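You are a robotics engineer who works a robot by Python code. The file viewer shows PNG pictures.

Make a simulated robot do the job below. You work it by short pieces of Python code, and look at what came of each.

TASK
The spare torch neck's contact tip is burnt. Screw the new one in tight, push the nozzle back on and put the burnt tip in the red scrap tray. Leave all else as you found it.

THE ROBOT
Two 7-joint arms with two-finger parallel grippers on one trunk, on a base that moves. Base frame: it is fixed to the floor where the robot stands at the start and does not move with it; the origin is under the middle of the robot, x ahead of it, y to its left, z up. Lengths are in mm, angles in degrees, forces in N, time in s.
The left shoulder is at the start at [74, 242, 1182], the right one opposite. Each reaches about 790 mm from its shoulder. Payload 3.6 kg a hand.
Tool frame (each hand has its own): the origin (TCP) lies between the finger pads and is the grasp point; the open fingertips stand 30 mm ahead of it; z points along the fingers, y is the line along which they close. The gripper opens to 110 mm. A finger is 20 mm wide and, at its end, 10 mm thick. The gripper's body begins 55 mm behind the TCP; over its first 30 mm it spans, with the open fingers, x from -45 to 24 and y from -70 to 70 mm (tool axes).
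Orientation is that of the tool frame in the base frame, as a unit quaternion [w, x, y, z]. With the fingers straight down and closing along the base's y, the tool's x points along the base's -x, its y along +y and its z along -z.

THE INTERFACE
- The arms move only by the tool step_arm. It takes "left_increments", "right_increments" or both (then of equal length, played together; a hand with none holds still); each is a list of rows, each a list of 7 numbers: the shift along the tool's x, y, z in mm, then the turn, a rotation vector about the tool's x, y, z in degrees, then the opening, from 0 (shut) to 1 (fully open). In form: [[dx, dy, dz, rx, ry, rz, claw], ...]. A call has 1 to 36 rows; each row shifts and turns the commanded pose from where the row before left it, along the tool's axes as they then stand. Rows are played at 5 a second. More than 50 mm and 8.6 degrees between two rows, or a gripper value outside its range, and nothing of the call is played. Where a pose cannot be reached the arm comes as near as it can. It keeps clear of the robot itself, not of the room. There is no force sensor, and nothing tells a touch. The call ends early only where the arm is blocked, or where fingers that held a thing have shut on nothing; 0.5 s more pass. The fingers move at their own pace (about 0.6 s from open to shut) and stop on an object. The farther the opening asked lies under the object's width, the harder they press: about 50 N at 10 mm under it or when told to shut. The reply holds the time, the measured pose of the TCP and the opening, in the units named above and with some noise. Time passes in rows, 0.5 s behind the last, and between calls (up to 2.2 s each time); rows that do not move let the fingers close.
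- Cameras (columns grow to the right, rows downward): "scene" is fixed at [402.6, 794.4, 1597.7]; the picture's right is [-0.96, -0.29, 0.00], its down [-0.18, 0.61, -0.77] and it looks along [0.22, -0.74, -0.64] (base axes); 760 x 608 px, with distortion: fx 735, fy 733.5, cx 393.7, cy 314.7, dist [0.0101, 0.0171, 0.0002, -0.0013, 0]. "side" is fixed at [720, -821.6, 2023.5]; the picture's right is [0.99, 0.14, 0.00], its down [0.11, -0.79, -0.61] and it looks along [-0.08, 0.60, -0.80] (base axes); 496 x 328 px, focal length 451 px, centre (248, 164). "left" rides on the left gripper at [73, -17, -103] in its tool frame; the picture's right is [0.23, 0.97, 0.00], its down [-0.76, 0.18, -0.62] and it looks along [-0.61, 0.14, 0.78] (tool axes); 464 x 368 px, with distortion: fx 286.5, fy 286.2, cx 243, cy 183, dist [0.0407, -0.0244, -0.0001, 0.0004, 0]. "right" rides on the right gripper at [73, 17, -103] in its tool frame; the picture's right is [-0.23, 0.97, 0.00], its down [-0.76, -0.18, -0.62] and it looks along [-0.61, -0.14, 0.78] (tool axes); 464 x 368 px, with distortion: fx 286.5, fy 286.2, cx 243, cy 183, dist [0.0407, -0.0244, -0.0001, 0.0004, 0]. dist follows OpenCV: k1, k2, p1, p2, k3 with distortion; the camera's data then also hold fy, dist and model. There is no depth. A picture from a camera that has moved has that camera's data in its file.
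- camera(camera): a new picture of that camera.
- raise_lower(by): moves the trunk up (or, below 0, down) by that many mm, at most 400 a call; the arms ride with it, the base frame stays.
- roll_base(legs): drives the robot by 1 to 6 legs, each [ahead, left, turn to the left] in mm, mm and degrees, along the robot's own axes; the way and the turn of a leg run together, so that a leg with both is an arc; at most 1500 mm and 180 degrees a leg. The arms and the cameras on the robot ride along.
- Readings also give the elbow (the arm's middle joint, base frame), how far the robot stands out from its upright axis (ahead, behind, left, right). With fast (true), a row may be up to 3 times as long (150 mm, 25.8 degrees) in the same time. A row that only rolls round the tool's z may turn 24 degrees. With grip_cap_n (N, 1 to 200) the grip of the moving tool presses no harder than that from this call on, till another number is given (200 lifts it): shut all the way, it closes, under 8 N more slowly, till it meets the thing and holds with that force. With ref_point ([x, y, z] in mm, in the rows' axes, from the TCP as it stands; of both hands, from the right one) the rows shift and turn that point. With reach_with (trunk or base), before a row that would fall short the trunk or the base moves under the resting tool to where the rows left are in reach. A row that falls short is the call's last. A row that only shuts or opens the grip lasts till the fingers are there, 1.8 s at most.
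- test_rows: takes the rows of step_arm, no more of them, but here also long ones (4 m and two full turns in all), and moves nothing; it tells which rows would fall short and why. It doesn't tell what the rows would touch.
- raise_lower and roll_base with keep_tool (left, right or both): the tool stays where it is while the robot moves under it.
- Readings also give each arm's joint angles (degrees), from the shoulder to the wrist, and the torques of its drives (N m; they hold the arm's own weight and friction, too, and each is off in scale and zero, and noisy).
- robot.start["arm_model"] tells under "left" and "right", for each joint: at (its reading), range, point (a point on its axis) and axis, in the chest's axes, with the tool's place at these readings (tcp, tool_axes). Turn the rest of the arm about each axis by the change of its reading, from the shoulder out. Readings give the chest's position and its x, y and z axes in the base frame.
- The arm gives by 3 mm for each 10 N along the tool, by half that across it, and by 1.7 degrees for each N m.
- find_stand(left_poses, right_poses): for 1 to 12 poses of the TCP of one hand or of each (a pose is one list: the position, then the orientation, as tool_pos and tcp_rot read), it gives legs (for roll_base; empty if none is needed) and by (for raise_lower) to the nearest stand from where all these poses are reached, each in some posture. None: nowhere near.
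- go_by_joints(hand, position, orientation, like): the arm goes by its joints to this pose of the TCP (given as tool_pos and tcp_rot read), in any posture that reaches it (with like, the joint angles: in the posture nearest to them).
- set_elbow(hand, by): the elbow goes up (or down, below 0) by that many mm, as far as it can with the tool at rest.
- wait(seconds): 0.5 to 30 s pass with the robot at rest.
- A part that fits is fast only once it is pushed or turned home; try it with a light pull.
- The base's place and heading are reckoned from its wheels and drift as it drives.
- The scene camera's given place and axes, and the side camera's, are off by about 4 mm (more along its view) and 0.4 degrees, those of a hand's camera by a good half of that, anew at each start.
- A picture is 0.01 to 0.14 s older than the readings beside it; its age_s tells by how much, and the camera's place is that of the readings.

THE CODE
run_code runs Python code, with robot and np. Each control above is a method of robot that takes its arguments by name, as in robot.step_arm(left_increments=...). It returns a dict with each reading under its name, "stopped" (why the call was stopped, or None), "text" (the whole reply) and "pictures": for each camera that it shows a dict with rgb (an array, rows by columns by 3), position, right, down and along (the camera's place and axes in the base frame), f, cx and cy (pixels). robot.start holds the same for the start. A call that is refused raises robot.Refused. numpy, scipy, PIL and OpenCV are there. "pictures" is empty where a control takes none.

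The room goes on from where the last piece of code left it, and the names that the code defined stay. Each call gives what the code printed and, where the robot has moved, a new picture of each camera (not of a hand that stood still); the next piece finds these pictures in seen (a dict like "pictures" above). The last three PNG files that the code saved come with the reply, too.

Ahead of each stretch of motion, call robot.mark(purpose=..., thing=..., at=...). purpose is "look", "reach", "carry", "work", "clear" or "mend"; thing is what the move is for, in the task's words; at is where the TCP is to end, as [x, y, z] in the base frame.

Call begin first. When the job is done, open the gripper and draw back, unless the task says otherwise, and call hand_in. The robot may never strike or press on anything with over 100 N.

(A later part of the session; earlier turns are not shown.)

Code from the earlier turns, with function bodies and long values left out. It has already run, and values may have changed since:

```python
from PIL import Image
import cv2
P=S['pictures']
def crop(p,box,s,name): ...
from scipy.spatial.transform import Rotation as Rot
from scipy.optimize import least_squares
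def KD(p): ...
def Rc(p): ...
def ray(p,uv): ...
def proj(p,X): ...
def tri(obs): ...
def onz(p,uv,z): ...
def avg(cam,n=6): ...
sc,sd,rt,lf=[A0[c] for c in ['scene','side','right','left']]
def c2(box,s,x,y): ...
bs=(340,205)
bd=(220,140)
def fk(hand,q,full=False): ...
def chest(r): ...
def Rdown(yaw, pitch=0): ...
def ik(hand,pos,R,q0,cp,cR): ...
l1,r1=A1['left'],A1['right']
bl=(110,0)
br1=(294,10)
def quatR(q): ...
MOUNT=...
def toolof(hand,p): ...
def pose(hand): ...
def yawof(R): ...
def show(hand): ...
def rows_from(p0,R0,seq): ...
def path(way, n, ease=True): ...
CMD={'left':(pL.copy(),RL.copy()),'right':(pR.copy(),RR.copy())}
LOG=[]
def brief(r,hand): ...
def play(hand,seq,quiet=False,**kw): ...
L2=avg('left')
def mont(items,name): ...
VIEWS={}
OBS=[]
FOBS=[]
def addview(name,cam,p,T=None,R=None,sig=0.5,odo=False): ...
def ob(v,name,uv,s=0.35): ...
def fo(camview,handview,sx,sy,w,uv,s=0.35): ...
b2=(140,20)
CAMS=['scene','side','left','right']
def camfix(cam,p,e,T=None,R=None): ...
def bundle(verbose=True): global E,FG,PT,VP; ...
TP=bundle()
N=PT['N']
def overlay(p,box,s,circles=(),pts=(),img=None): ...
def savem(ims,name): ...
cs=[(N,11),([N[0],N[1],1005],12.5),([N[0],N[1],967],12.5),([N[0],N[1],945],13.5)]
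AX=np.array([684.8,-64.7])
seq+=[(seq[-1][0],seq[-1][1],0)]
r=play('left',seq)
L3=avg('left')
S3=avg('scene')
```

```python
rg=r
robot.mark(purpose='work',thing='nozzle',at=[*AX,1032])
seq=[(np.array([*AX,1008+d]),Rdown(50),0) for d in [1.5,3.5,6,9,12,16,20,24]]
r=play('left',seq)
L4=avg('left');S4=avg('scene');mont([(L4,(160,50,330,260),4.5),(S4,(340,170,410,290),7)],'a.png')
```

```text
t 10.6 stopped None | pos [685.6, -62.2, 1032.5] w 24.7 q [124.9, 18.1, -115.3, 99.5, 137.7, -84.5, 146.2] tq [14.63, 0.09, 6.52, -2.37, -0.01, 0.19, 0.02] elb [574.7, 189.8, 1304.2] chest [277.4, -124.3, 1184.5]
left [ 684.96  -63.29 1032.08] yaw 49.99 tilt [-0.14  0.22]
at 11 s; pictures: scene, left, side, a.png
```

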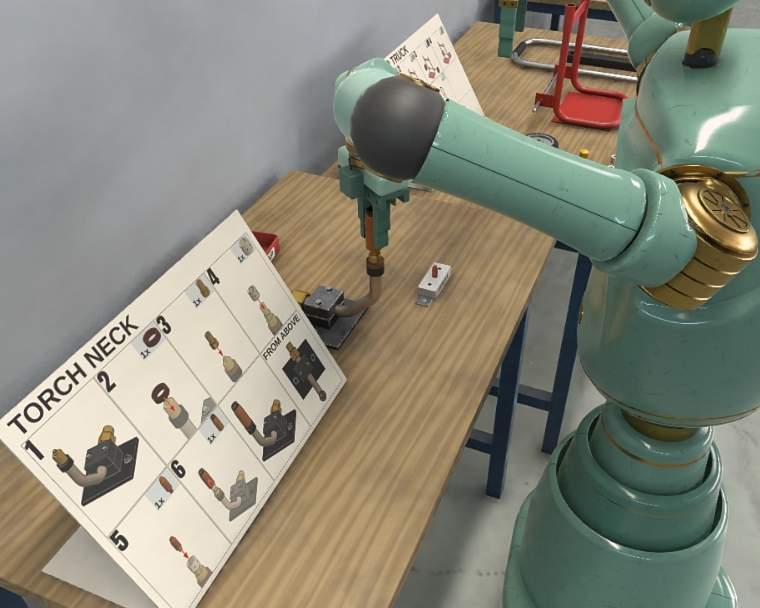

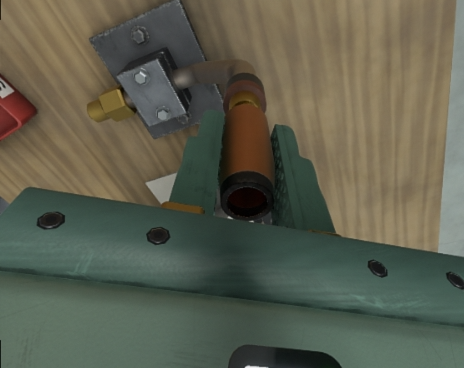

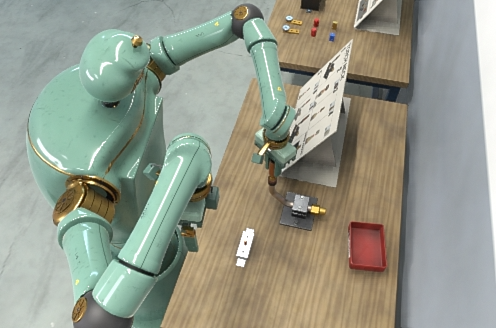

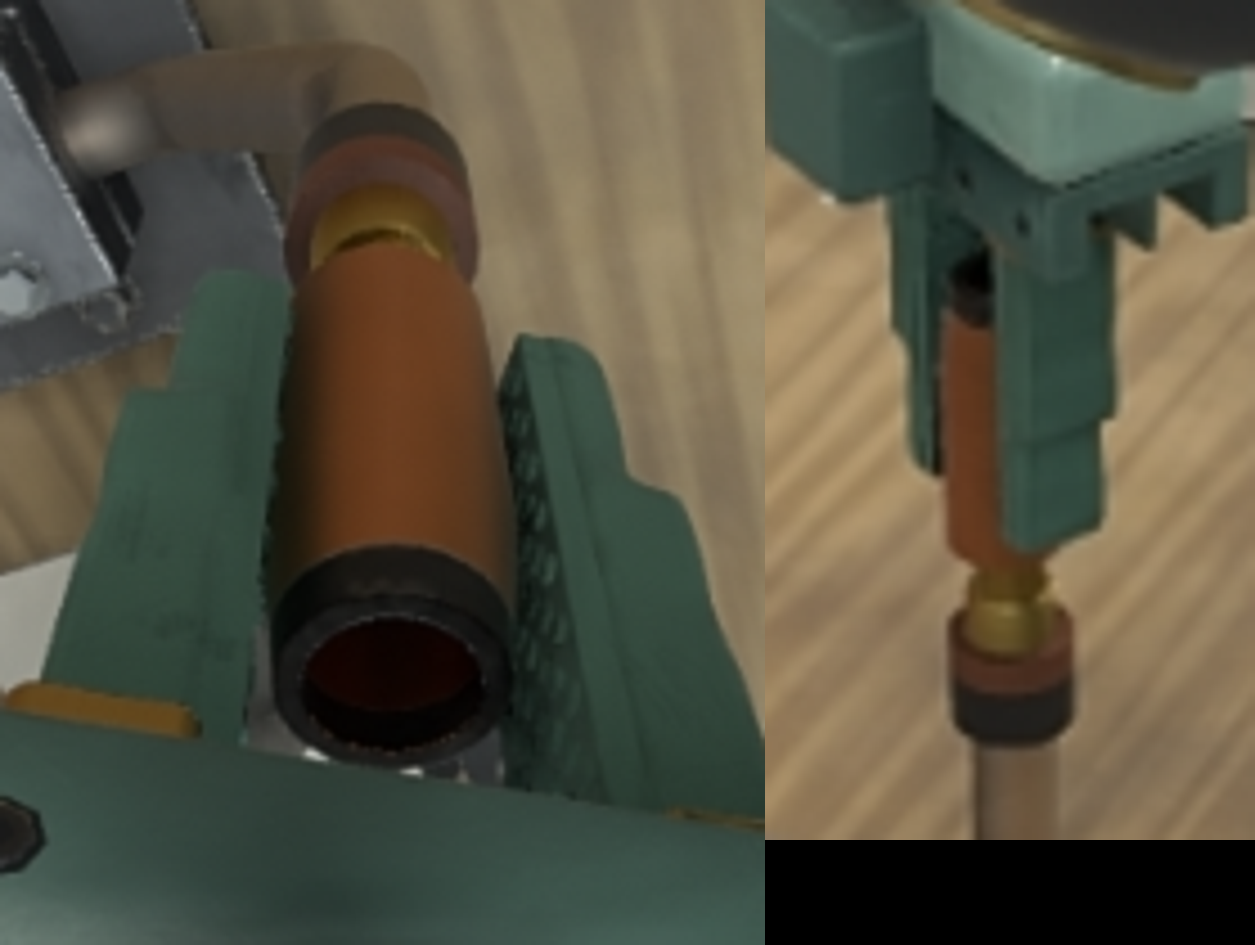

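```python
CP=np.array([277.5,-124.5,1184.5]);CR=np.array([[0.9887,0.0015,-0.15],[-0.0015,1.0,0.0],[0.15,0.0002,0.9887]]).T
def fkw(hand,r):
    T,R=fk(hand,r[hand+'_joint angles']); return CP+CR@T,CR@R
for h,rr in LOG: print(fkw(h,rr)[0],rr[h+'_tool_pos'])
CMD['left']=(np.array([685.1,-63.8,1032.1]),Rdown(50))
NP=np.array([585.,55.])
robot.mark(purpose='carry',thing='nozzle',at=[*NP,859.5])
seq=path([[*CMD['left'][0],50,0,0],[684.9,-64.5,1055,50,0,0],[684.9,-64.5,1082,50,0,0],[650,-22,1090,48,0,0],[598,40,1030,42,0,0],[*NP,930,40,0,0],[*NP,866,40,0,0]],18)
seq+=[(np.array([*NP,z]),Rdown(40),0) for z in (862.5,860.5,859.5)]
print(np.array([s[0] for s in seq]).round())
print(robot.test_rows(left_increments=rows_from(*CMD['left'],seq))['text'])
r=play('left',seq)
print(fkw('left',r)[0])
L5=avg('left');S5=avg('scene');u=proj(VP['sc'],[*NP,850]).astype(int)
mont([(L5,(160,50,330,260),4.5),(S5,(u[0]-35,u[1]-70,u[0]+35,u[1]+50),7)],'a.png')
```

```text
[ 685.55  -62.43 1071.7 ] [685.2, -62.6, 1071.5]
[ 685.22  -64.28 1009.1 ] [685.4, -63.6, 1008.1]
[ 686.43  -63.9  1032.99] [685.6, -62.2, 1032.5]
[[ 685.  -64. 1040.]
 [ 685.  -64. 1055.]
 [ 685.  -64. 1080.]
 [ 677.  -55. 1087.]
 [ 659.  -33. 1090.]
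 [ 644.  -14. 1089.]
 [ 629.    3. 1080.]
 [ 615.   19. 1064.]
 [ 604.   33. 1046.]
 [ 597.   41. 1028.]
 [ 593.   46. 1008.]
 [ 589.   50.  985.]
 [ 586.   53.  960.]
 [ 585.   55.  936.]
 [ 585.   55.  913.]
 [ 585.   55.  889.]
 [ 585.   55.  874.]
 [ 585.   55.  866.]
 [ 585.   55.  862.]
 [ 585.   55.  860.]
 [ 585.   55.  860.]]
every row is in reach
t 15.1 stopped None | pos [584.1, 55.8, 859.4] w 24.7 q [104.8, 40.9, -125.5, 126.3, 94.7, -73.4, 148.5] tq [10.72, -1.54, 6.19, 0.71, -0.17, 0.26, 0.08] elb [546.5, 301.2, 1187.6] chest [277.4, -124.3, 1184.6]
left [583.32  54.95 859.99] yaw 40.36 tilt [-0.14  0.29]
[585.08  54.91 860.48]
at 15 s; pictures: scene, left, side, a.png
```

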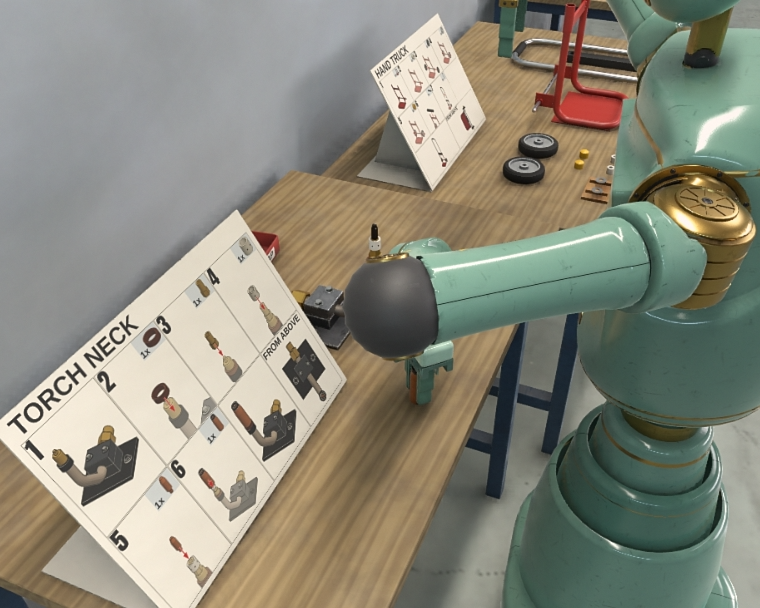

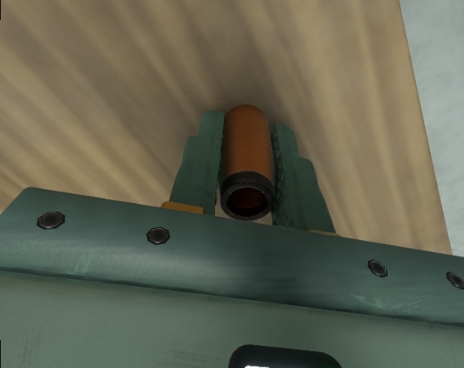

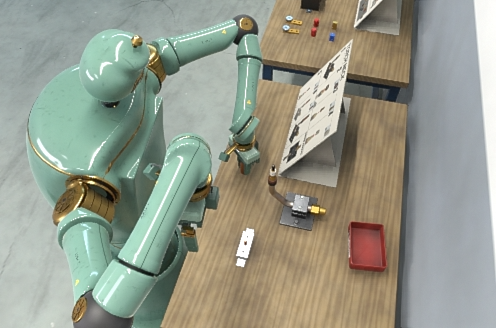

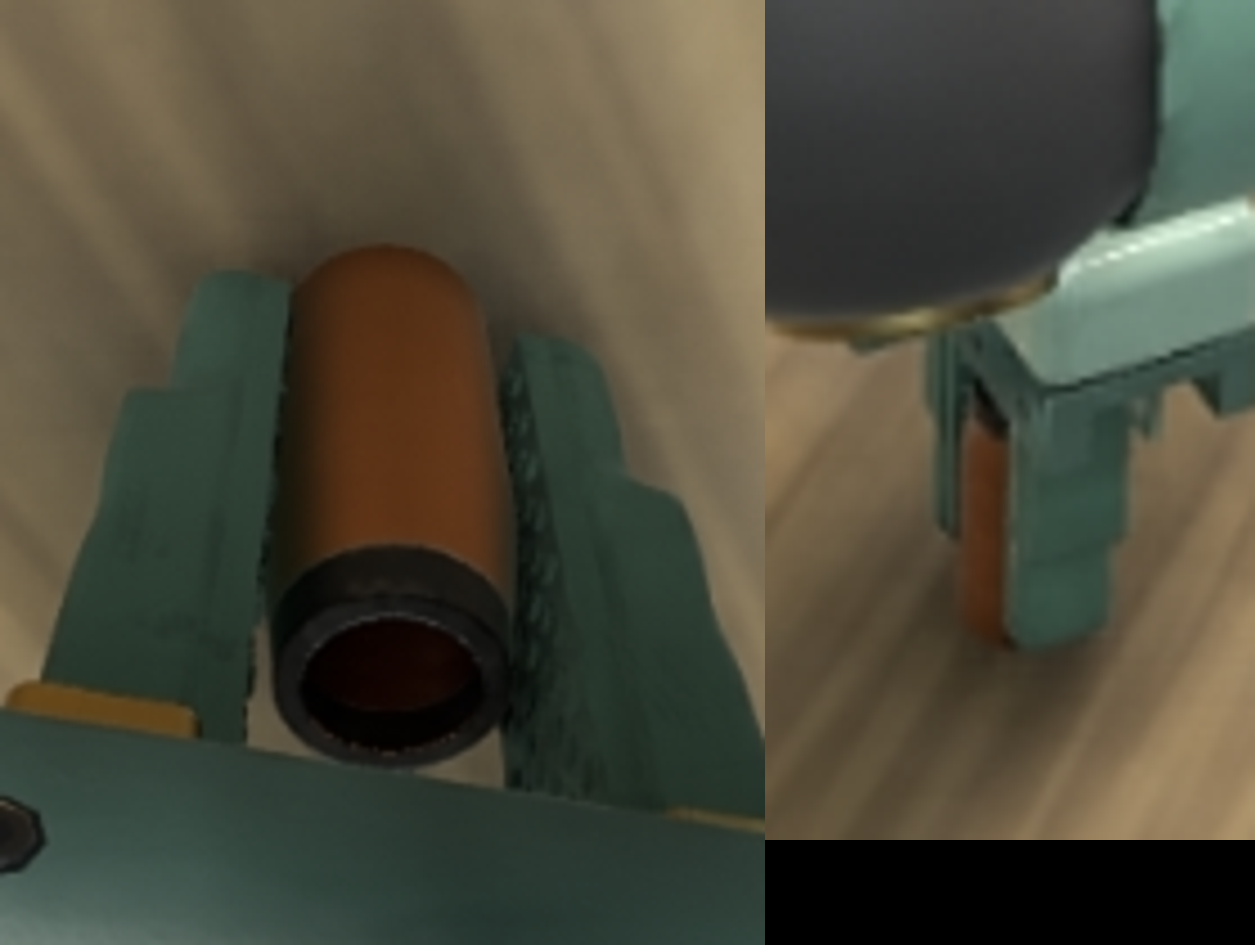

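```python
def fixv(hand,p,T=None,R=None):
    if T is None: T,R=toolof(hand,p)
    return camfix(hand,p,E[hand],T,R)
def best(hand,r,p):
    T,R=toolof(hand,p); R2=quatR(r[hand+'_tcp_rot'])
    return (T+np.array(r[hand+'_tool_pos']))/2, Rot.from_matrix([R,R2]).mean().as_matrix()
r5=r
V5=fixv('left',L5,*best('left',r5,L5)); V3=fixv('left',L3,*best('left',rg,L3))
def ortho(p,xs,ys,z):
    X,Y=np.meshgrid(xs,ys); uv=proj(p,np.c_[X.ravel(),Y.ravel(),np.full(X.size,z)]).astype(np.float32)
    g=np.log(cv2.remap(p['rgb'].astype(np.float32).mean(2),uv[:,0].reshape(X.shape),uv[:,1].reshape(X.shape),cv2.INTER_LINEAR)+1)
    return cv2.GaussianBlur(g,(0,0),1.2)-cv2.GaussianBlur(g,(0,0),5)
xs=np.arange(520,610.);ys=np.arange(-40,15.)
print(proj(V5,[[520,-40,820],[610,-40,820],[520,15,820],[610,15,820]]))
for nm,V in [('L2',VP['L2']),('L3',V3),('sc',VP['sc'])]:
    cc=[(np.corrcoef(ortho(V5,xs,ys,z)[8:-8,12:-8].ravel(),ortho(V,xs,ys,z)[8:-8,12:-8].ravel())[0,1],z) for z in np.arange(805,835,.5)]
    print(nm,max(cc))
# bench front edge
for z in (814,817,820,823):
    print(z,[ (lambda X:round(X[0]-0.108*X[1],1))(onz(V,uv,z)) for V,uv in [(V5,(400.5,5)),(V5,(449,240)),(VP['L2'],(434,5)),(VP['L2'],(426,240))]])
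mont([(S5,(355,215,395,265),16)],'a.png')
```

```text
[[ 227.96 -215.15]
 [  54.28  -10.02]
 [ 315.46  -39.3 ]
 [ 156.09   95.81]]
L2 (np.float64(0.015765634946428166), np.float64(816.0))
L3 (np.float64(0.03131233027323853), np.float64(834.5))
sc (np.float64(0.053098487893799104), np.float64(815.5))
814 [np.float64(490.8), np.float64(491.8), np.float64(491.4), np.float64(494.5)]
817 [np.float64(491.8), np.float64(492.8), np.float64(492.9), np.float64(495.9)]
820 [np.float64(492.9), np.float64(493.9), np.float64(494.4), np.float64(497.3)]
823 [np.float64(493.9), np.float64(494.9), np.float64(495.8), np.float64(498.8)]
at 15 s; pictures: a.png
```

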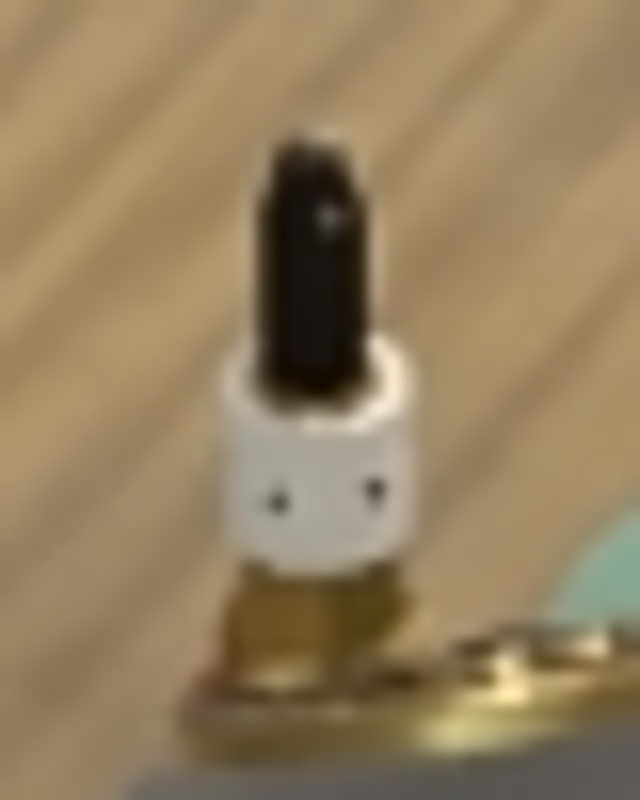

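```python
xs=np.arange(505,680.);ys=np.arange(-40,120.)
X,Y=np.meshgrid(xs,ys)
def vis(V,img,z=820):
    uv=proj(V,np.c_[X.ravel(),Y.ravel(),np.full(X.size,z)]).astype(np.float32)
    c=cv2.remap(img.astype(np.float32),uv[:,0].reshape(X.shape),uv[:,1].reshape(X.shape),cv2.INTER_LINEAR)
    m=(c[...,0]>c[...,1]*1.05)&(c[...,0]<c[...,1]*1.45)&(c[...,1]>c[...,2]*1.15)&(c[...,0]>40)
    return cv2.erode(m.astype(np.uint8),np.ones((17,17)),borderValue=0)>0
for nm,V in [('L2',VP['L2']),('L3',V3),('l1',VP['l1']),('sc',VP['sc'])]:
    m=vis(V5,L5['rgb'])&vis(V,V['rgb'])
    if m.sum()<100: continue
    cc=[(np.corrcoef(ortho(V5,xs,ys,z)[m],ortho(V,xs,ys,z)[m])[0,1],z) for z in np.arange(805,835,.5)]
    print(nm,m.sum(),max(cc))
for z in range(1030,975,-5): print(z,(proj(VP['sc'],[*AX,z])+.5-(355,215))*16)
```

```text
L2 9824 (np.float64(0.8996639445017911), np.float64(816.0))
L3 9603 (np.float64(0.9123454503309065), np.float64(816.5))
l1 596 (np.float64(0.5552748618227552), np.float64(815.5))
sc 9879 (np.float64(0.8340920109685008), np.float64(818.5))
1030 [308.41 139.74]
1025 [309.67 187.16]
1020 [310.92 234.29]
1015 [312.17 281.14]
1010 [313.41 327.72]
1005 [314.64 374.02]
1000 [315.86 420.05]
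995 [317.07 465.81]
990 [318.28 511.3 ]
985 [319.48 556.52]
980 [320.67 601.48]
at 15 s; pictures: none, as the robot has not moved
```

```python
CMD['left']=(np.array([584.3,55.1,859.6]),Rdown(40.1))
NP=np.array([584.3,55.1])
robot.mark(purpose='carry',thing='nozzle',at=[*NP,856.2])
seq=[(np.array([*NP,z]),Rdown(40.1),0) for z in (857.7,856.2)]
r=play('left',seq)
print(fkw('left',r)[0])
robot.mark(purpose='clear',thing='nozzle',at=[*NP,856.2])
r=play('left',[(np.array([*NP,856.2]),Rdown(40.1),45/110)])
print(fkw('left',r)[0])
r6=r;L6=avg('left');mont([(L6,(160,50,330,260),4.5)],'a.png')
for pos in ([530,110,930],[540,140,930],[520,140,930]):
    q,e,el=ik('left',np.array(pos),Rdown(35),r['left_joint angles'],CP,CR); print(pos,q.round(),e,el.round(),proj(VP['sc'],el),proj(VP['sc'],np.array(pos)+[0,0,220]))
print(proj(VP['sc'],r['left_elbow']))
```

```text
t 15.7 stopped None | pos [584.2, 55.8, 859.4] w 24.7 q [104.7, 40.9, -125.5, 126.2, 94.7, -73.3, 148.3] tq [8.47, -0.15, 2.68, 1.29, -0.35, 0.13, 0.06] elb [546.7, 303.7, 1191.6] chest [275.0, -124.7, 1184.4]
left [583.41  54.98 859.93] yaw 40.34 tilt [-0.11  0.2 ]
[585.06  54.86 859.88]
t 16.4 stopped None | pos [584.3, 55.7, 856.7] w 44.6 q [104.2, 40.8, -125.6, 125.9, 94.1, -73.1, 148.3] tq [12.01, -0.6, 5.54, 1.78, -0.11, 0.25, 0.11] elb [543.9, 305.9, 1191.2] chest [275.4, -124.8, 1184.2]
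left [586.17  54.51 855.75] yaw 40.24 tilt [-0.13  0.15]
[585.21  55.08 856.63]
[530, 110, 930] [ 118.   59. -128.  144.  102.  -83.  142.] 0.1 [ 472.  373. 1225.] [462.25 340.61] [457.17 231.93]
[540, 140, 930] [ 118.   67. -127.  142.  104.  -86.  134.] 0.0 [ 439.  395. 1213.] [499.04 378.55] [442.13 245.03]
[520, 140, 930] [ 121.   67. -131.  144.  104.  -85.  135.] 6.5 [ 435.  396. 1217.] [504.71 376.95] [460.24 247.85]
[395.92 306.1 ]
at 16 s; pictures: scene, left, side, a.png
```

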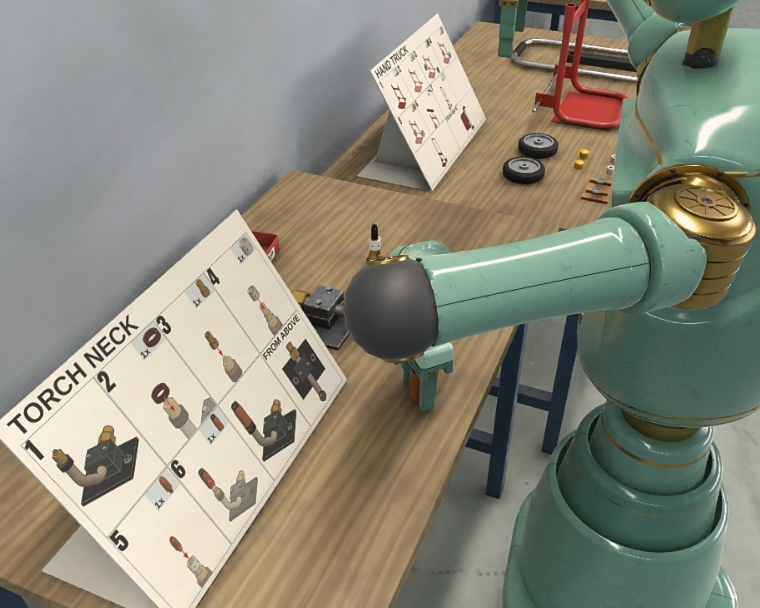

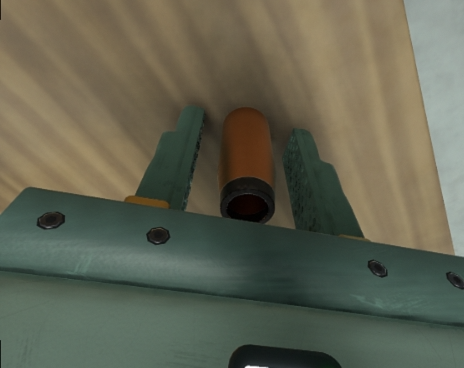

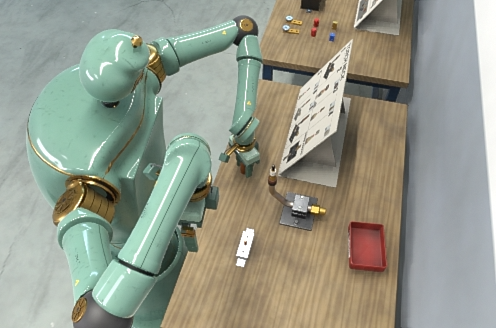

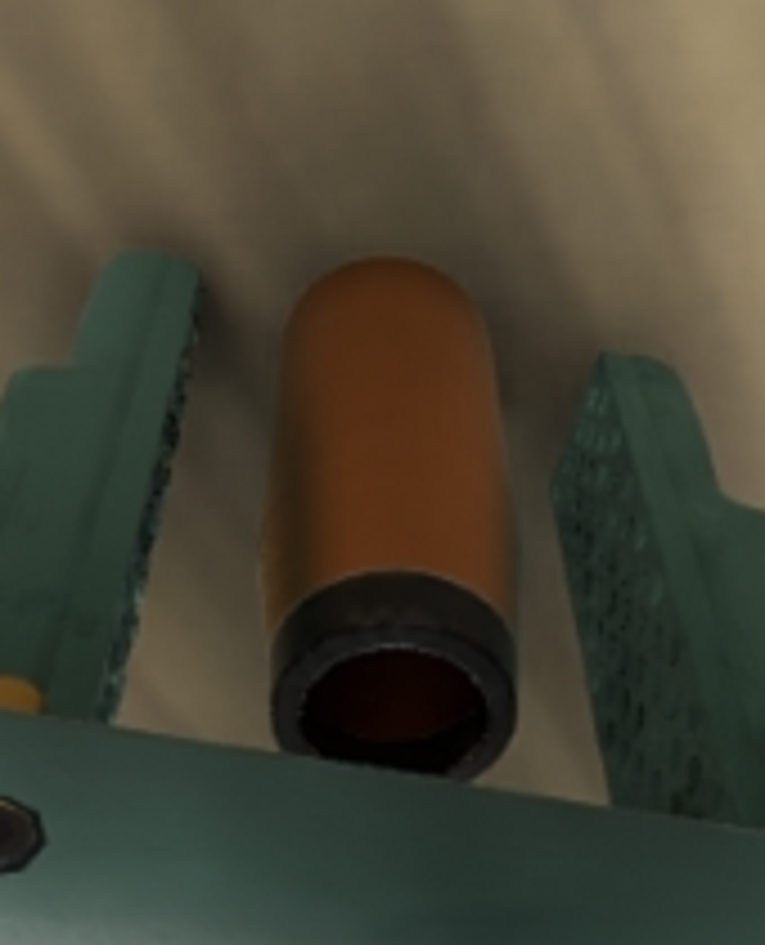

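```python
def fkw(hand,r):
    c,Rr=chest(r); T,R=fk(hand,r[hand+'_joint angles']); return c+Rr@T,Rr@R
print(r['text'])
CMD['left']=(np.array([584.5,55.1,856.2]),Rdown(40.2))
robot.mark(purpose='clear',thing='nozzle',at=[548,130,935])
r=play('left',path([[584.5,55.1,856.2,40.2,0,45],[584.5,55.1,915,40.2,0,45],[572,80,932,36,0,45],[548,130,935,30,0,45]],8))
print(r['text'])
pR=np.array([554.9,-367.6,1230.0]);CMD['right']=(pR,Rdown(0))
seqR=path([[*pR,0,0,110],[640,-170,1150,-200,0,60],[*AX,1100,-285,0,35],[*AX,1070,-305,0,30]],20)
rows=rows_from(*CMD['right'],seqR);print(np.abs(rows).max(0))
print(robot.test_rows(right_increments=rows)['text'])
```

```text
time_s: 16.4
left_tool_pos: [584.3, 55.7, 856.7]
left_tcp_rot: [-0.001, -0.344, 0.939, 0.002]
left_width: 44.6
left_joint angles: [104.2, 40.8, -125.6, 125.9, 94.1, -73.1, 148.3]
left_joint torques: [12.01, -0.6, 5.54, 1.78, -0.11, 0.25, 0.11]
left_elbow: [543.9, 305.9, 1191.2]
right_tool_pos: [555.0, -367.5, 1230.5]
right_tcp_rot: [0.0, 0.0, 1.0, -0.001]
right_width: 110.0
right_joint angles: [133.4, 56.6, -80.4, 120.0, -110.0, 145.6, -165.6]
right_joint torques: [8.83, -3.51, 4.93, -3.39, 0.0, 0.01, -0.08]
right_elbow: [457.1, -609.1, 1297.3]
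left joints allow a turn about the tool's z of: [320.0, -20.0]
trunk travel left (down, up): [-298.0, 465.0]
robot x, y, heading: [220.2, -123.1, -0.1]
stands out: [418.0, 302.0, 502.0, 553.0]
chest position: [275.4, -124.8, 1184.2]
chest axes: [[0.9887, 0.0015, -0.1498], [-0.0015, 1.0, 0.0002], [0.1498, 0.0, 0.9887]]
t 18.4 stopped None | pos [547.5, 130.0, 935.0] w 44.6 q [118.0, 63.7, -125.2, 140.6, 106.8, -85.9, 130.4] tq [8.66, -3.07, 6.03, 0.87, 0.0, 0.34, 0.17] elb [450.6, 388.2, 1220.2] chest [277.2, -124.1, 1182.1]
left [547.08 129.26 935.09] yaw 30.02 tilt [-0.21 -0.02]
time_s: 18.4
left_tool_pos: [547.5, 130.0, 935.0]
left_tcp_rot: [-0.002, -0.26, 0.966, 0.001]
left_width: 44.6
left_joint angles: [118.0, 63.7, -125.2, 140.6, 106.8, -85.9, 130.4]
left_joint torques: [8.66, -3.07, 6.03, 0.87, 0.0, 0.34, 0.17]
left_elbow: [450.6, 388.2, 1220.2]
right_tool_pos: [555.2, -367.0, 1230.6]
right_tcp_rot: [-0.001, 0.0, 1.0, -0.001]
right_width: 110.0
right_joint angles: [133.6, 56.6, -80.4, 119.9, -110.0, 145.7, -165.7]
right_joint torques: [9.35, -3.69, 4.79, -3.52, -0.04, 0.09, -0.08]
right_elbow: [457.1, -609.1, 1297.3]
left joints allow a turn about the tool's z of: [300.0, -40.0]
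trunk travel left (down, up): [-298.0, 465.0]
robot x, y, heading: [220.2, -123.2, -0.1]
stands out: [384.0, 302.0, 580.0, 552.0]
chest position: [277.2, -124.1, 1182.1]
chest axes: [[0.9886, 0.0014, -0.1507], [-0.0015, 1.0, -0.0003], [0.1507, 0.0005, 0.9886]]
[19.07 28.83 17.11  0.    0.   16.94  0.99]
every row is in reach
at 18 s; pictures: scene, left, side
```

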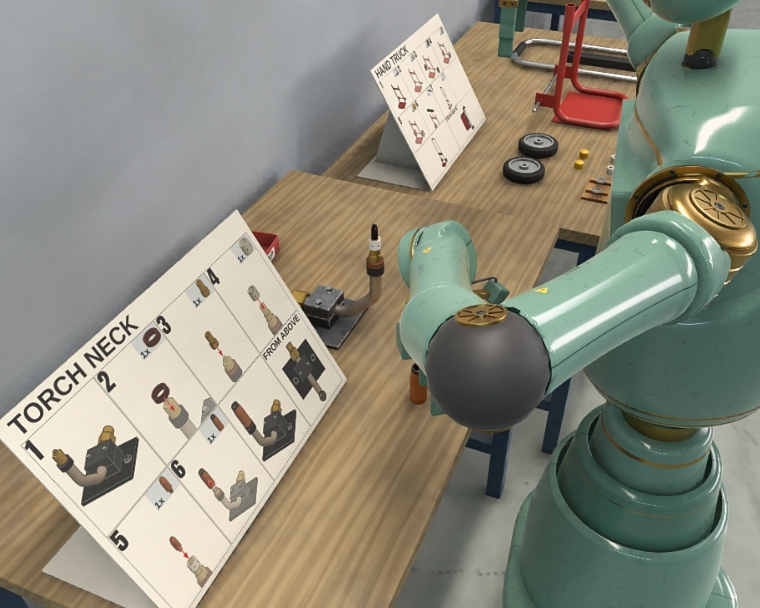

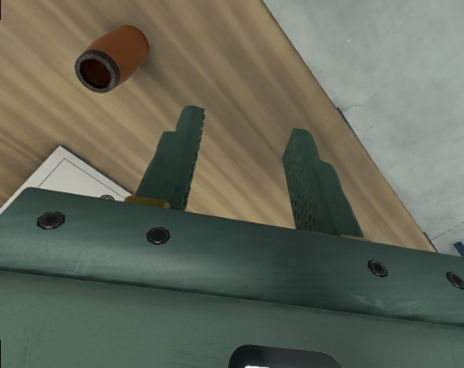

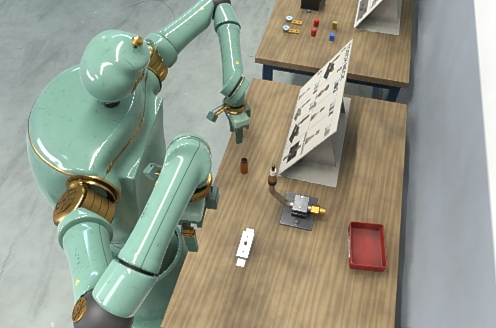

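```python
L7=avg('left');r7=r
CMD['right']=(np.array([555.0,-367.4,1230.3]),Rdown(0))
robot.mark(purpose='reach',thing='burnt contact tip',at=[*AX,1070])
r=play('right',seqR,fast=True)
print(r['text']);print(fkw('right',r)[0])
r8=r;R8=avg('right');S8=avg('scene')
V8=fixv('right',R8,*best('right',r,R8))
cs=[([*AX,1005],8.5),([*AX,1020],5),([*AX,967.5],13.2),([*AX,945],13.5)]
savem([overlay(V8,(200,50,290,160),8,cs,[[*AX,1028]]),overlay(VP['sc'],(345,180,405,285),8,cs,img=S8['rgb'])],'a.png')
```

```text
t 23.0 stopped None | pos [685.5, -65.4, 1068.5] w 31.2 q [97.2, -0.8, -73.4, 79.9, -144.9, 135.2, 154.5] tq [15.29, 0.39, 6.57, 0.29, 0.01, 0.06, -0.15] elb [609.2, -330.9, 1181.7] chest [276.9, -125.1, 1184.0]
right [ 684.81  -65.37 1069.52] yaw 54.98 tilt [-0.02 -0.31]
time_s: 23.0
left_tool_pos: [548.0, 129.6, 935.1]
left_tcp_rot: [-0.003, -0.26, 0.966, 0.002]
left_width: 44.6
left_joint angles: [117.9, 63.5, -125.2, 140.4, 106.7, -85.8, 130.5]
left_joint torques: [8.33, -2.44, 5.36, 1.42, -0.13, 0.29, 0.15]
left_elbow: [453.1, 385.7, 1218.6]
right_tool_pos: [685.5, -65.4, 1068.5]
right_tcp_rot: [-0.001, -0.462, 0.887, -0.001]
right_width: 31.2
right_joint angles: [97.2, -0.8, -73.4, 79.9, -144.9, 135.2, 154.5]
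right_joint torques: [15.29, 0.39, 6.57, 0.29, 0.01, 0.06, -0.15]
right_elbow: [609.2, -330.9, 1181.7]
right joints allow a turn about the tool's z of: [30.0, -340.0]
trunk travel left (down, up): [-298.0, 465.0]
robot x, y, heading: [220.2, -123.1, -0.1]
stands out: [523.0, 302.0, 579.0, 300.0]
chest position: [276.9, -125.1, 1184.0]
chest axes: [[0.9887, 0.0015, -0.1501], [-0.0016, 1.0, -0.0001], [0.1501, 0.0004, 0.9887]]
[ 684.99  -66.89 1069.62]
at 23 s; pictures: scene, right, side, a.png
```

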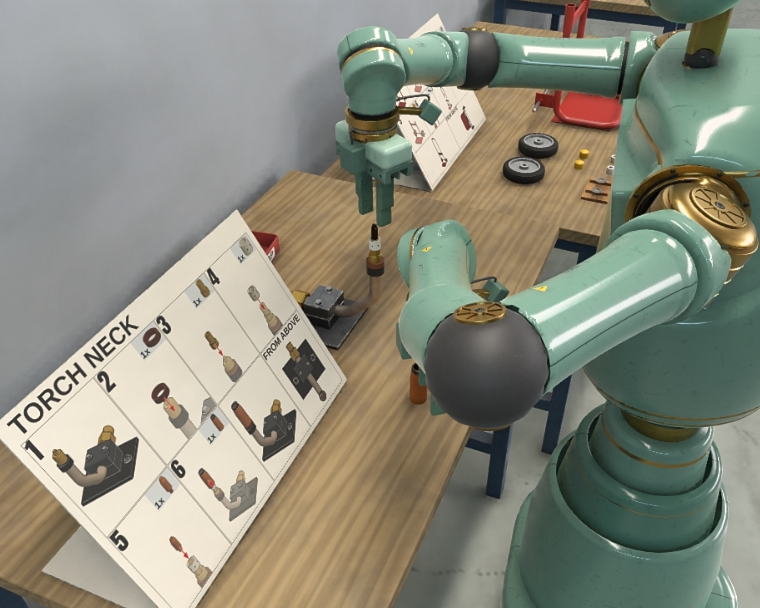

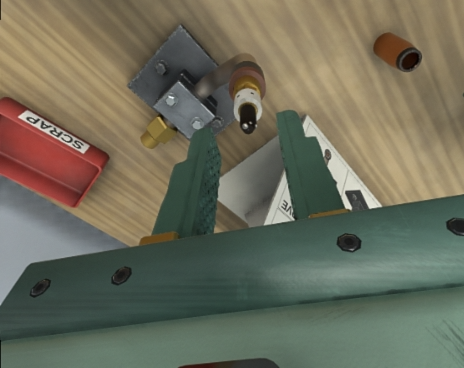

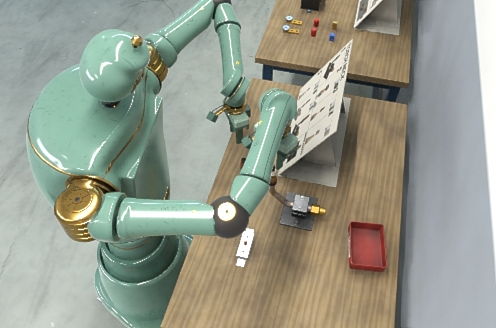

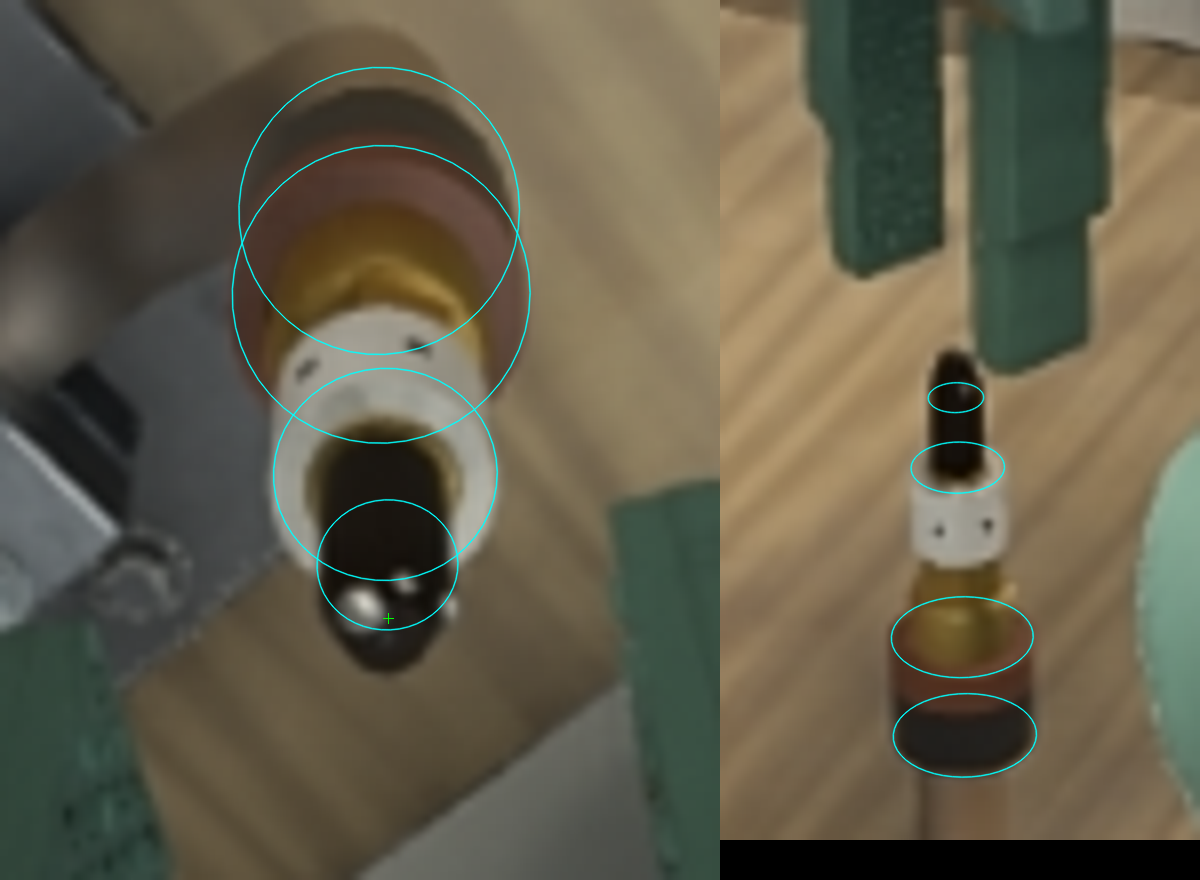

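```python
mont([(R8,(150,80,310,170),6),(S8,(350,195,400,260),9)],'a.png')
mont([(L3,(110,70,180,140),8),(L4,(115,60,185,130),8)],'b.png')
```

```text
at 23 s; pictures: a.png, b.png
```

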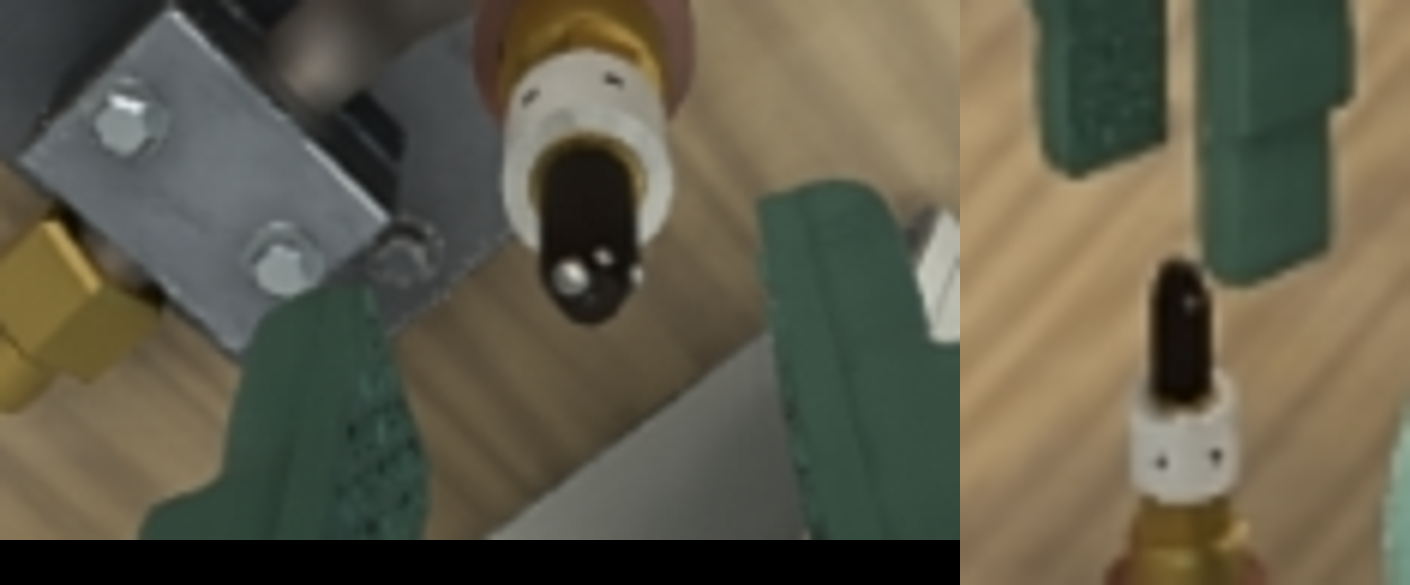

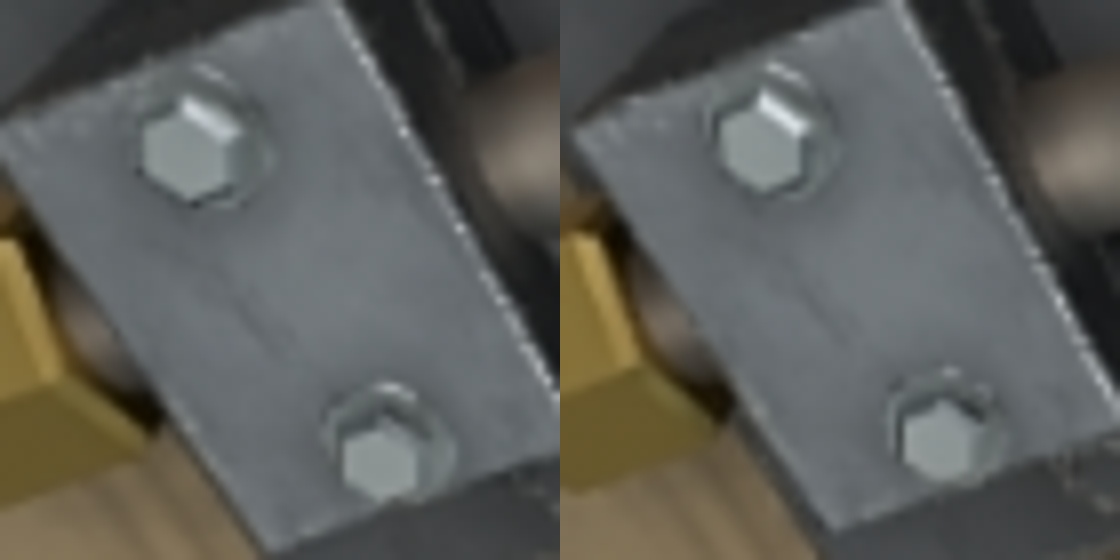

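```python
addview('R8','right',R8,*best('right',r8,R8),.5)
addview('L3','left',L3,*best('left',rg,L3),.5)
addview('L4','left',L4,*best('left',LOG[2][1],L4),.5)
b8=(150,80)
ob('R8','b-',c2(b8,6,121,129));ob('R8','b+',c2(b8,6,277,271));ob('R8','D',c2(b8,6,587,188))
ob('sc','D',c2((355,215),16,316,378),.3)
ob('L3','b-',c2((110,70),8,186,158));ob('L3','b+',c2((110,70),8,381,462));ob('L3','N',c2((160,70),4.5,392,589),.4)
ob('L4','b-',c2((115,60),8,201,151));ob('L4','b+',c2((115,60),8,379,443))
fo('R8','R8',1,1,31.2,c2(b8,6,756,200),.4);fo('R8','R8',1,-1,31.2,c2(b8,6,367,285),.6);fo('R8','R8',-1,-1,31.2,c2(b8,6,430,472),.8)
fo('sc','R8',1,-1,31.2,c2((350,195),9,1168-960,142),.4);fo('sc','R8',-1,-1,31.2,c2((350,195),9,1072-960,180),.4)
TP=bundle()
for v in ['L3','L4','R8']: print(v,TP[v][0],yawof(TP[v][1]),np.degrees(TP[v][1][:2,2]))
T,R=TP['R8'];print('D in tool',R.T@(PT['D']-T),'N in tool',R.T@(PT['N']-T))
T,R=TP['L3'];print('N in tool L3',R.T@(PT['N']-T))
```

```text
cost 41.961706437260304 n 82 fg [-0.46 -0.14]
scene [ 0.96 -2.51 -5.08 -0.21 -0.35 -0.54] [3.12 3.85 3.45 0.21 0.15 0.17]
side [ 0.84 -0.39  0.18 -0.03 -0.07  0.04] [4.21 4.38 4.16 0.19 0.2  0.26]
left [-1.74 -1.15  0.29 -0.1   0.04  0.02] [0.32 0.33 0.46 0.1  0.12 0.1 ]
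right [-1.2  -2.91  2.32 -0.18  0.08 -0.17] [0.32 0.29 0.48 0.09 0.11 0.09]
D [ 685.44  -64.23 1004.49] [0.4  0.43 0.72]
N [ 685.02  -64.22 1029.26] [0.29 0.3  0.59]
b+ [778.53 -55.8  874.59] [0.55 0.45 1.06]
b- [774.46 -92.89 874.94] [0.55 0.42 1.09]
h+ [ 630.64 -193.69  839.63] [0.62 0.57 1.22]
h- [ 625.05 -243.27  839.62] [0.66 0.58 1.35]
pfl [732.22 -10.64 827.15] [0.86 0.86 1.7 ]
pfr [ 719.15 -128.01  825.21] [0.79 0.7  1.77]
sign [696.28  52.06 823.17] [0.76 0.84 1.65]
tip [ 627.72 -218.9   861.62] [0.71 0.69 1.36]
 big ('R8', 'R8', 1, 1) [-3.91  0.61]
 big ('R8', 'R8', 1, -1) [ 2.8  -1.21]
L3 [ 685.    -64.48 1008.25] 50.01004654320029 [0.05 0.03]
L4 [ 685.52  -63.52 1032.22] 49.990223176878445 [-0.16  0.14]
R8 [ 684.88  -65.64 1069.14] 54.99895581048415 [-0.05 -0.24]
D in tool [-1.73  0.47 64.64] N in tool [-1.4   0.77 39.87]
N in tool L3 [ -0.24   0.14 -21.  ]
at 23 s; pictures: none, as the robot has not moved
```

```python
FOBS[:]=[(a,b,c,d,(30.0 if b=='R8' else w),uv,s) for a,b,c,d,w,uv,s in FOBS]
TP=bundle(False);print(PT['D'],PT['N'],TP['R8'][0],E['right'])
AX=np.array([685.15,-64.25])
CMD['right']=(TP['R8'][0],Rot.from_matrix([TP['R8'][1],Rdown(55)]).mean().as_matrix())
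robot.mark(purpose='reach',thing='burnt contact tip',at=[*AX,1037.5])
seq=path([[*CMD['right'][0],-305,0,30],[*AX,1060,-307,0,28],[*AX,1037.5,-312,0,22]],5)
seq+=[(seq[-1][0],seq[-1][1],0)]
r=play('right',seq);print(fkw('right',r)[0])
def lookR(name='a.png',hand='right'):
    a=avg(hand);s=avg('scene')
    mont([(a,(195,55,295,185),7),(s,(350,205,400,280),12)],name);return a,s
R9,S9=lookR();r9=r
```

```text
[ 685.54  -64.24 1004.49] [ 684.99  -64.2  1029.25] [ 684.98  -65.66 1069.2 ] [-1.28 -3.07  2.44 -0.22  0.09 -0.19]
t 24.7 stopped None | pos [685.3, -65.3, 1039.2] w 7.8 q [92.4, -0.5, -73.3, 81.7, -148.4, 133.5, 162.6] tq [14.79, -2.46, 6.18, 1.49, 0.49, 0.11, -0.11] elb [605.8, -336.9, 1156.0] chest [277.1, -125.5, 1184.0]
right [ 684.31  -65.15 1038.7 ] yaw 48.11 tilt [0.23 0.21]
[ 684.33  -66.21 1038.72]
at 25 s; pictures: scene, right, side, a.png
```

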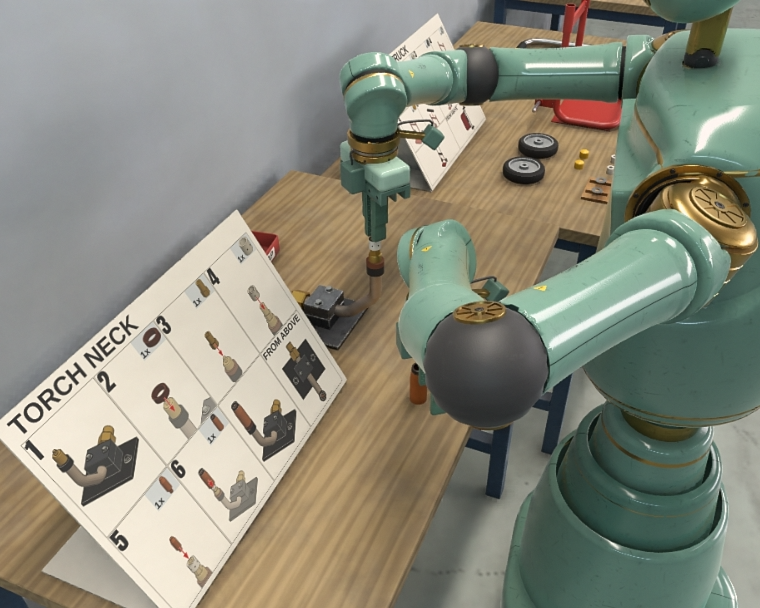

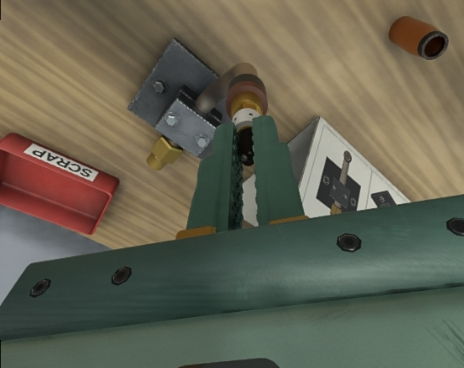

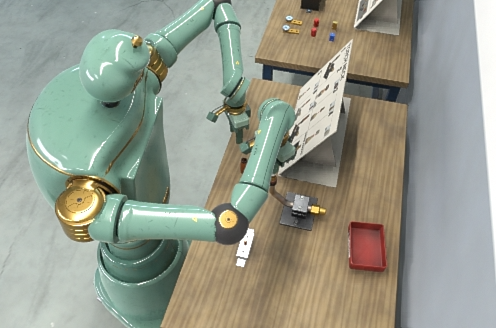

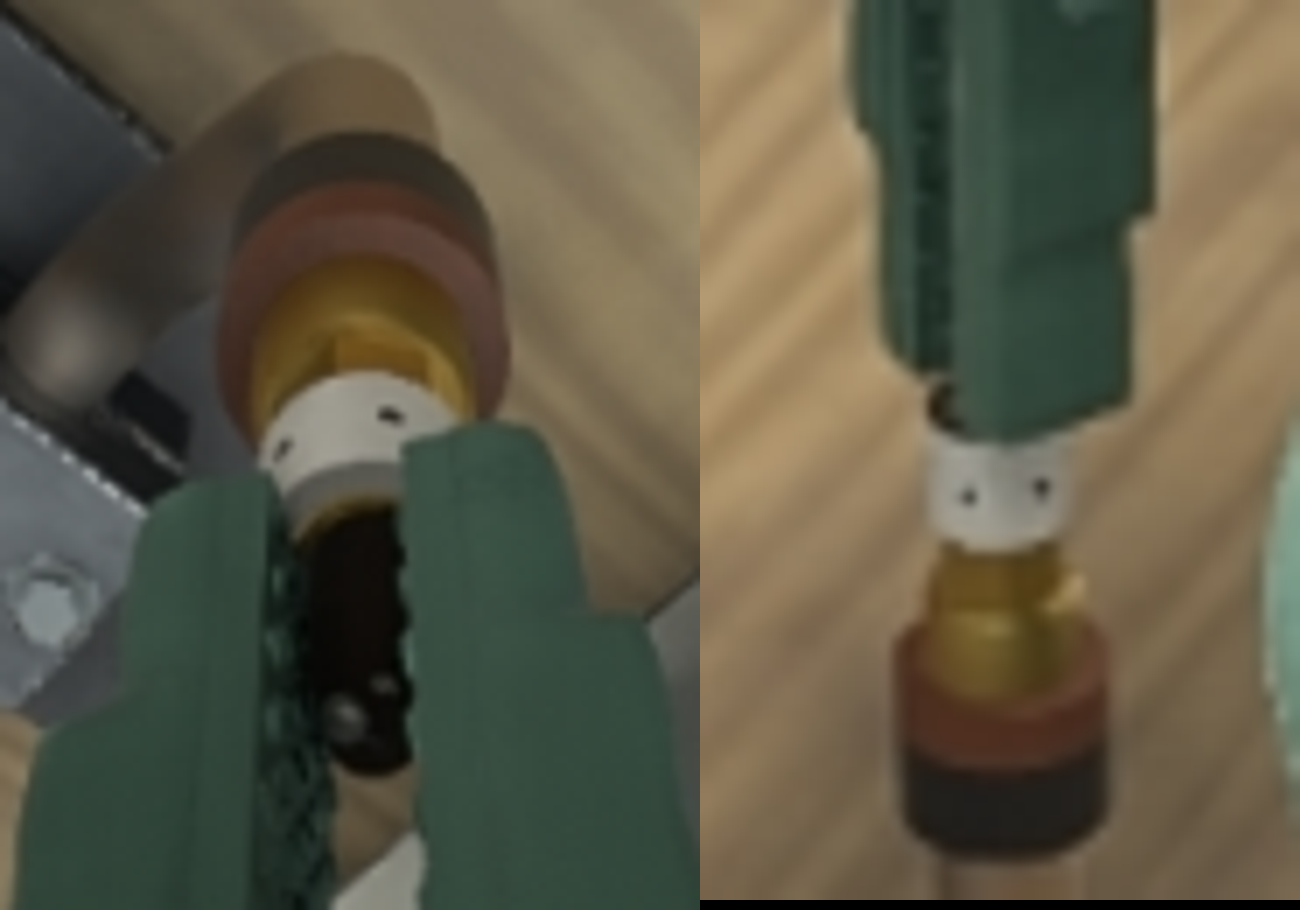

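```python
def roll(hand,angles,claw,**kw):
    rows=[[0,0,0,0,0,float(a),claw] for a in angles]
    r=robot.step_arm(**{hand+'_increments':rows},**kw)
    CMD[hand]=(CMD[hand][0],CMD[hand][1]@Rot.from_euler('z',sum(angles),degrees=True).as_matrix())
    LOG.append((hand,r));brief(r,hand);show(hand);print('fk',fkw(hand,r)[0]);return r
robot.mark(purpose='work',thing='burnt contact tip',at=[*AX,1038.5])
r=roll('right',[-4,-8,-14,-20]+[-24]*11+[-12],0)
R10,S10=lookR();r10=r
```

```text
t 28.4 stopped None | pos [684.5, -64.3, 1039.3] w 7.8 q [115.2, -0.1, -102.0, 80.9, -101.4, 97.8, -141.8] tq [13.73, 0.9, 6.75, -1.75, 0.1, -0.78, -0.08] elb [597.2, -336.6, 1262.6] chest [276.3, -124.4, 1182.7]
right [ 683.32  -63.65 1039.53] yaw 9.88 tilt [-0.07 -0.21]
fk [ 683.67  -63.42 1038.53]
at 28 s; pictures: scene, right, side, a.png
```

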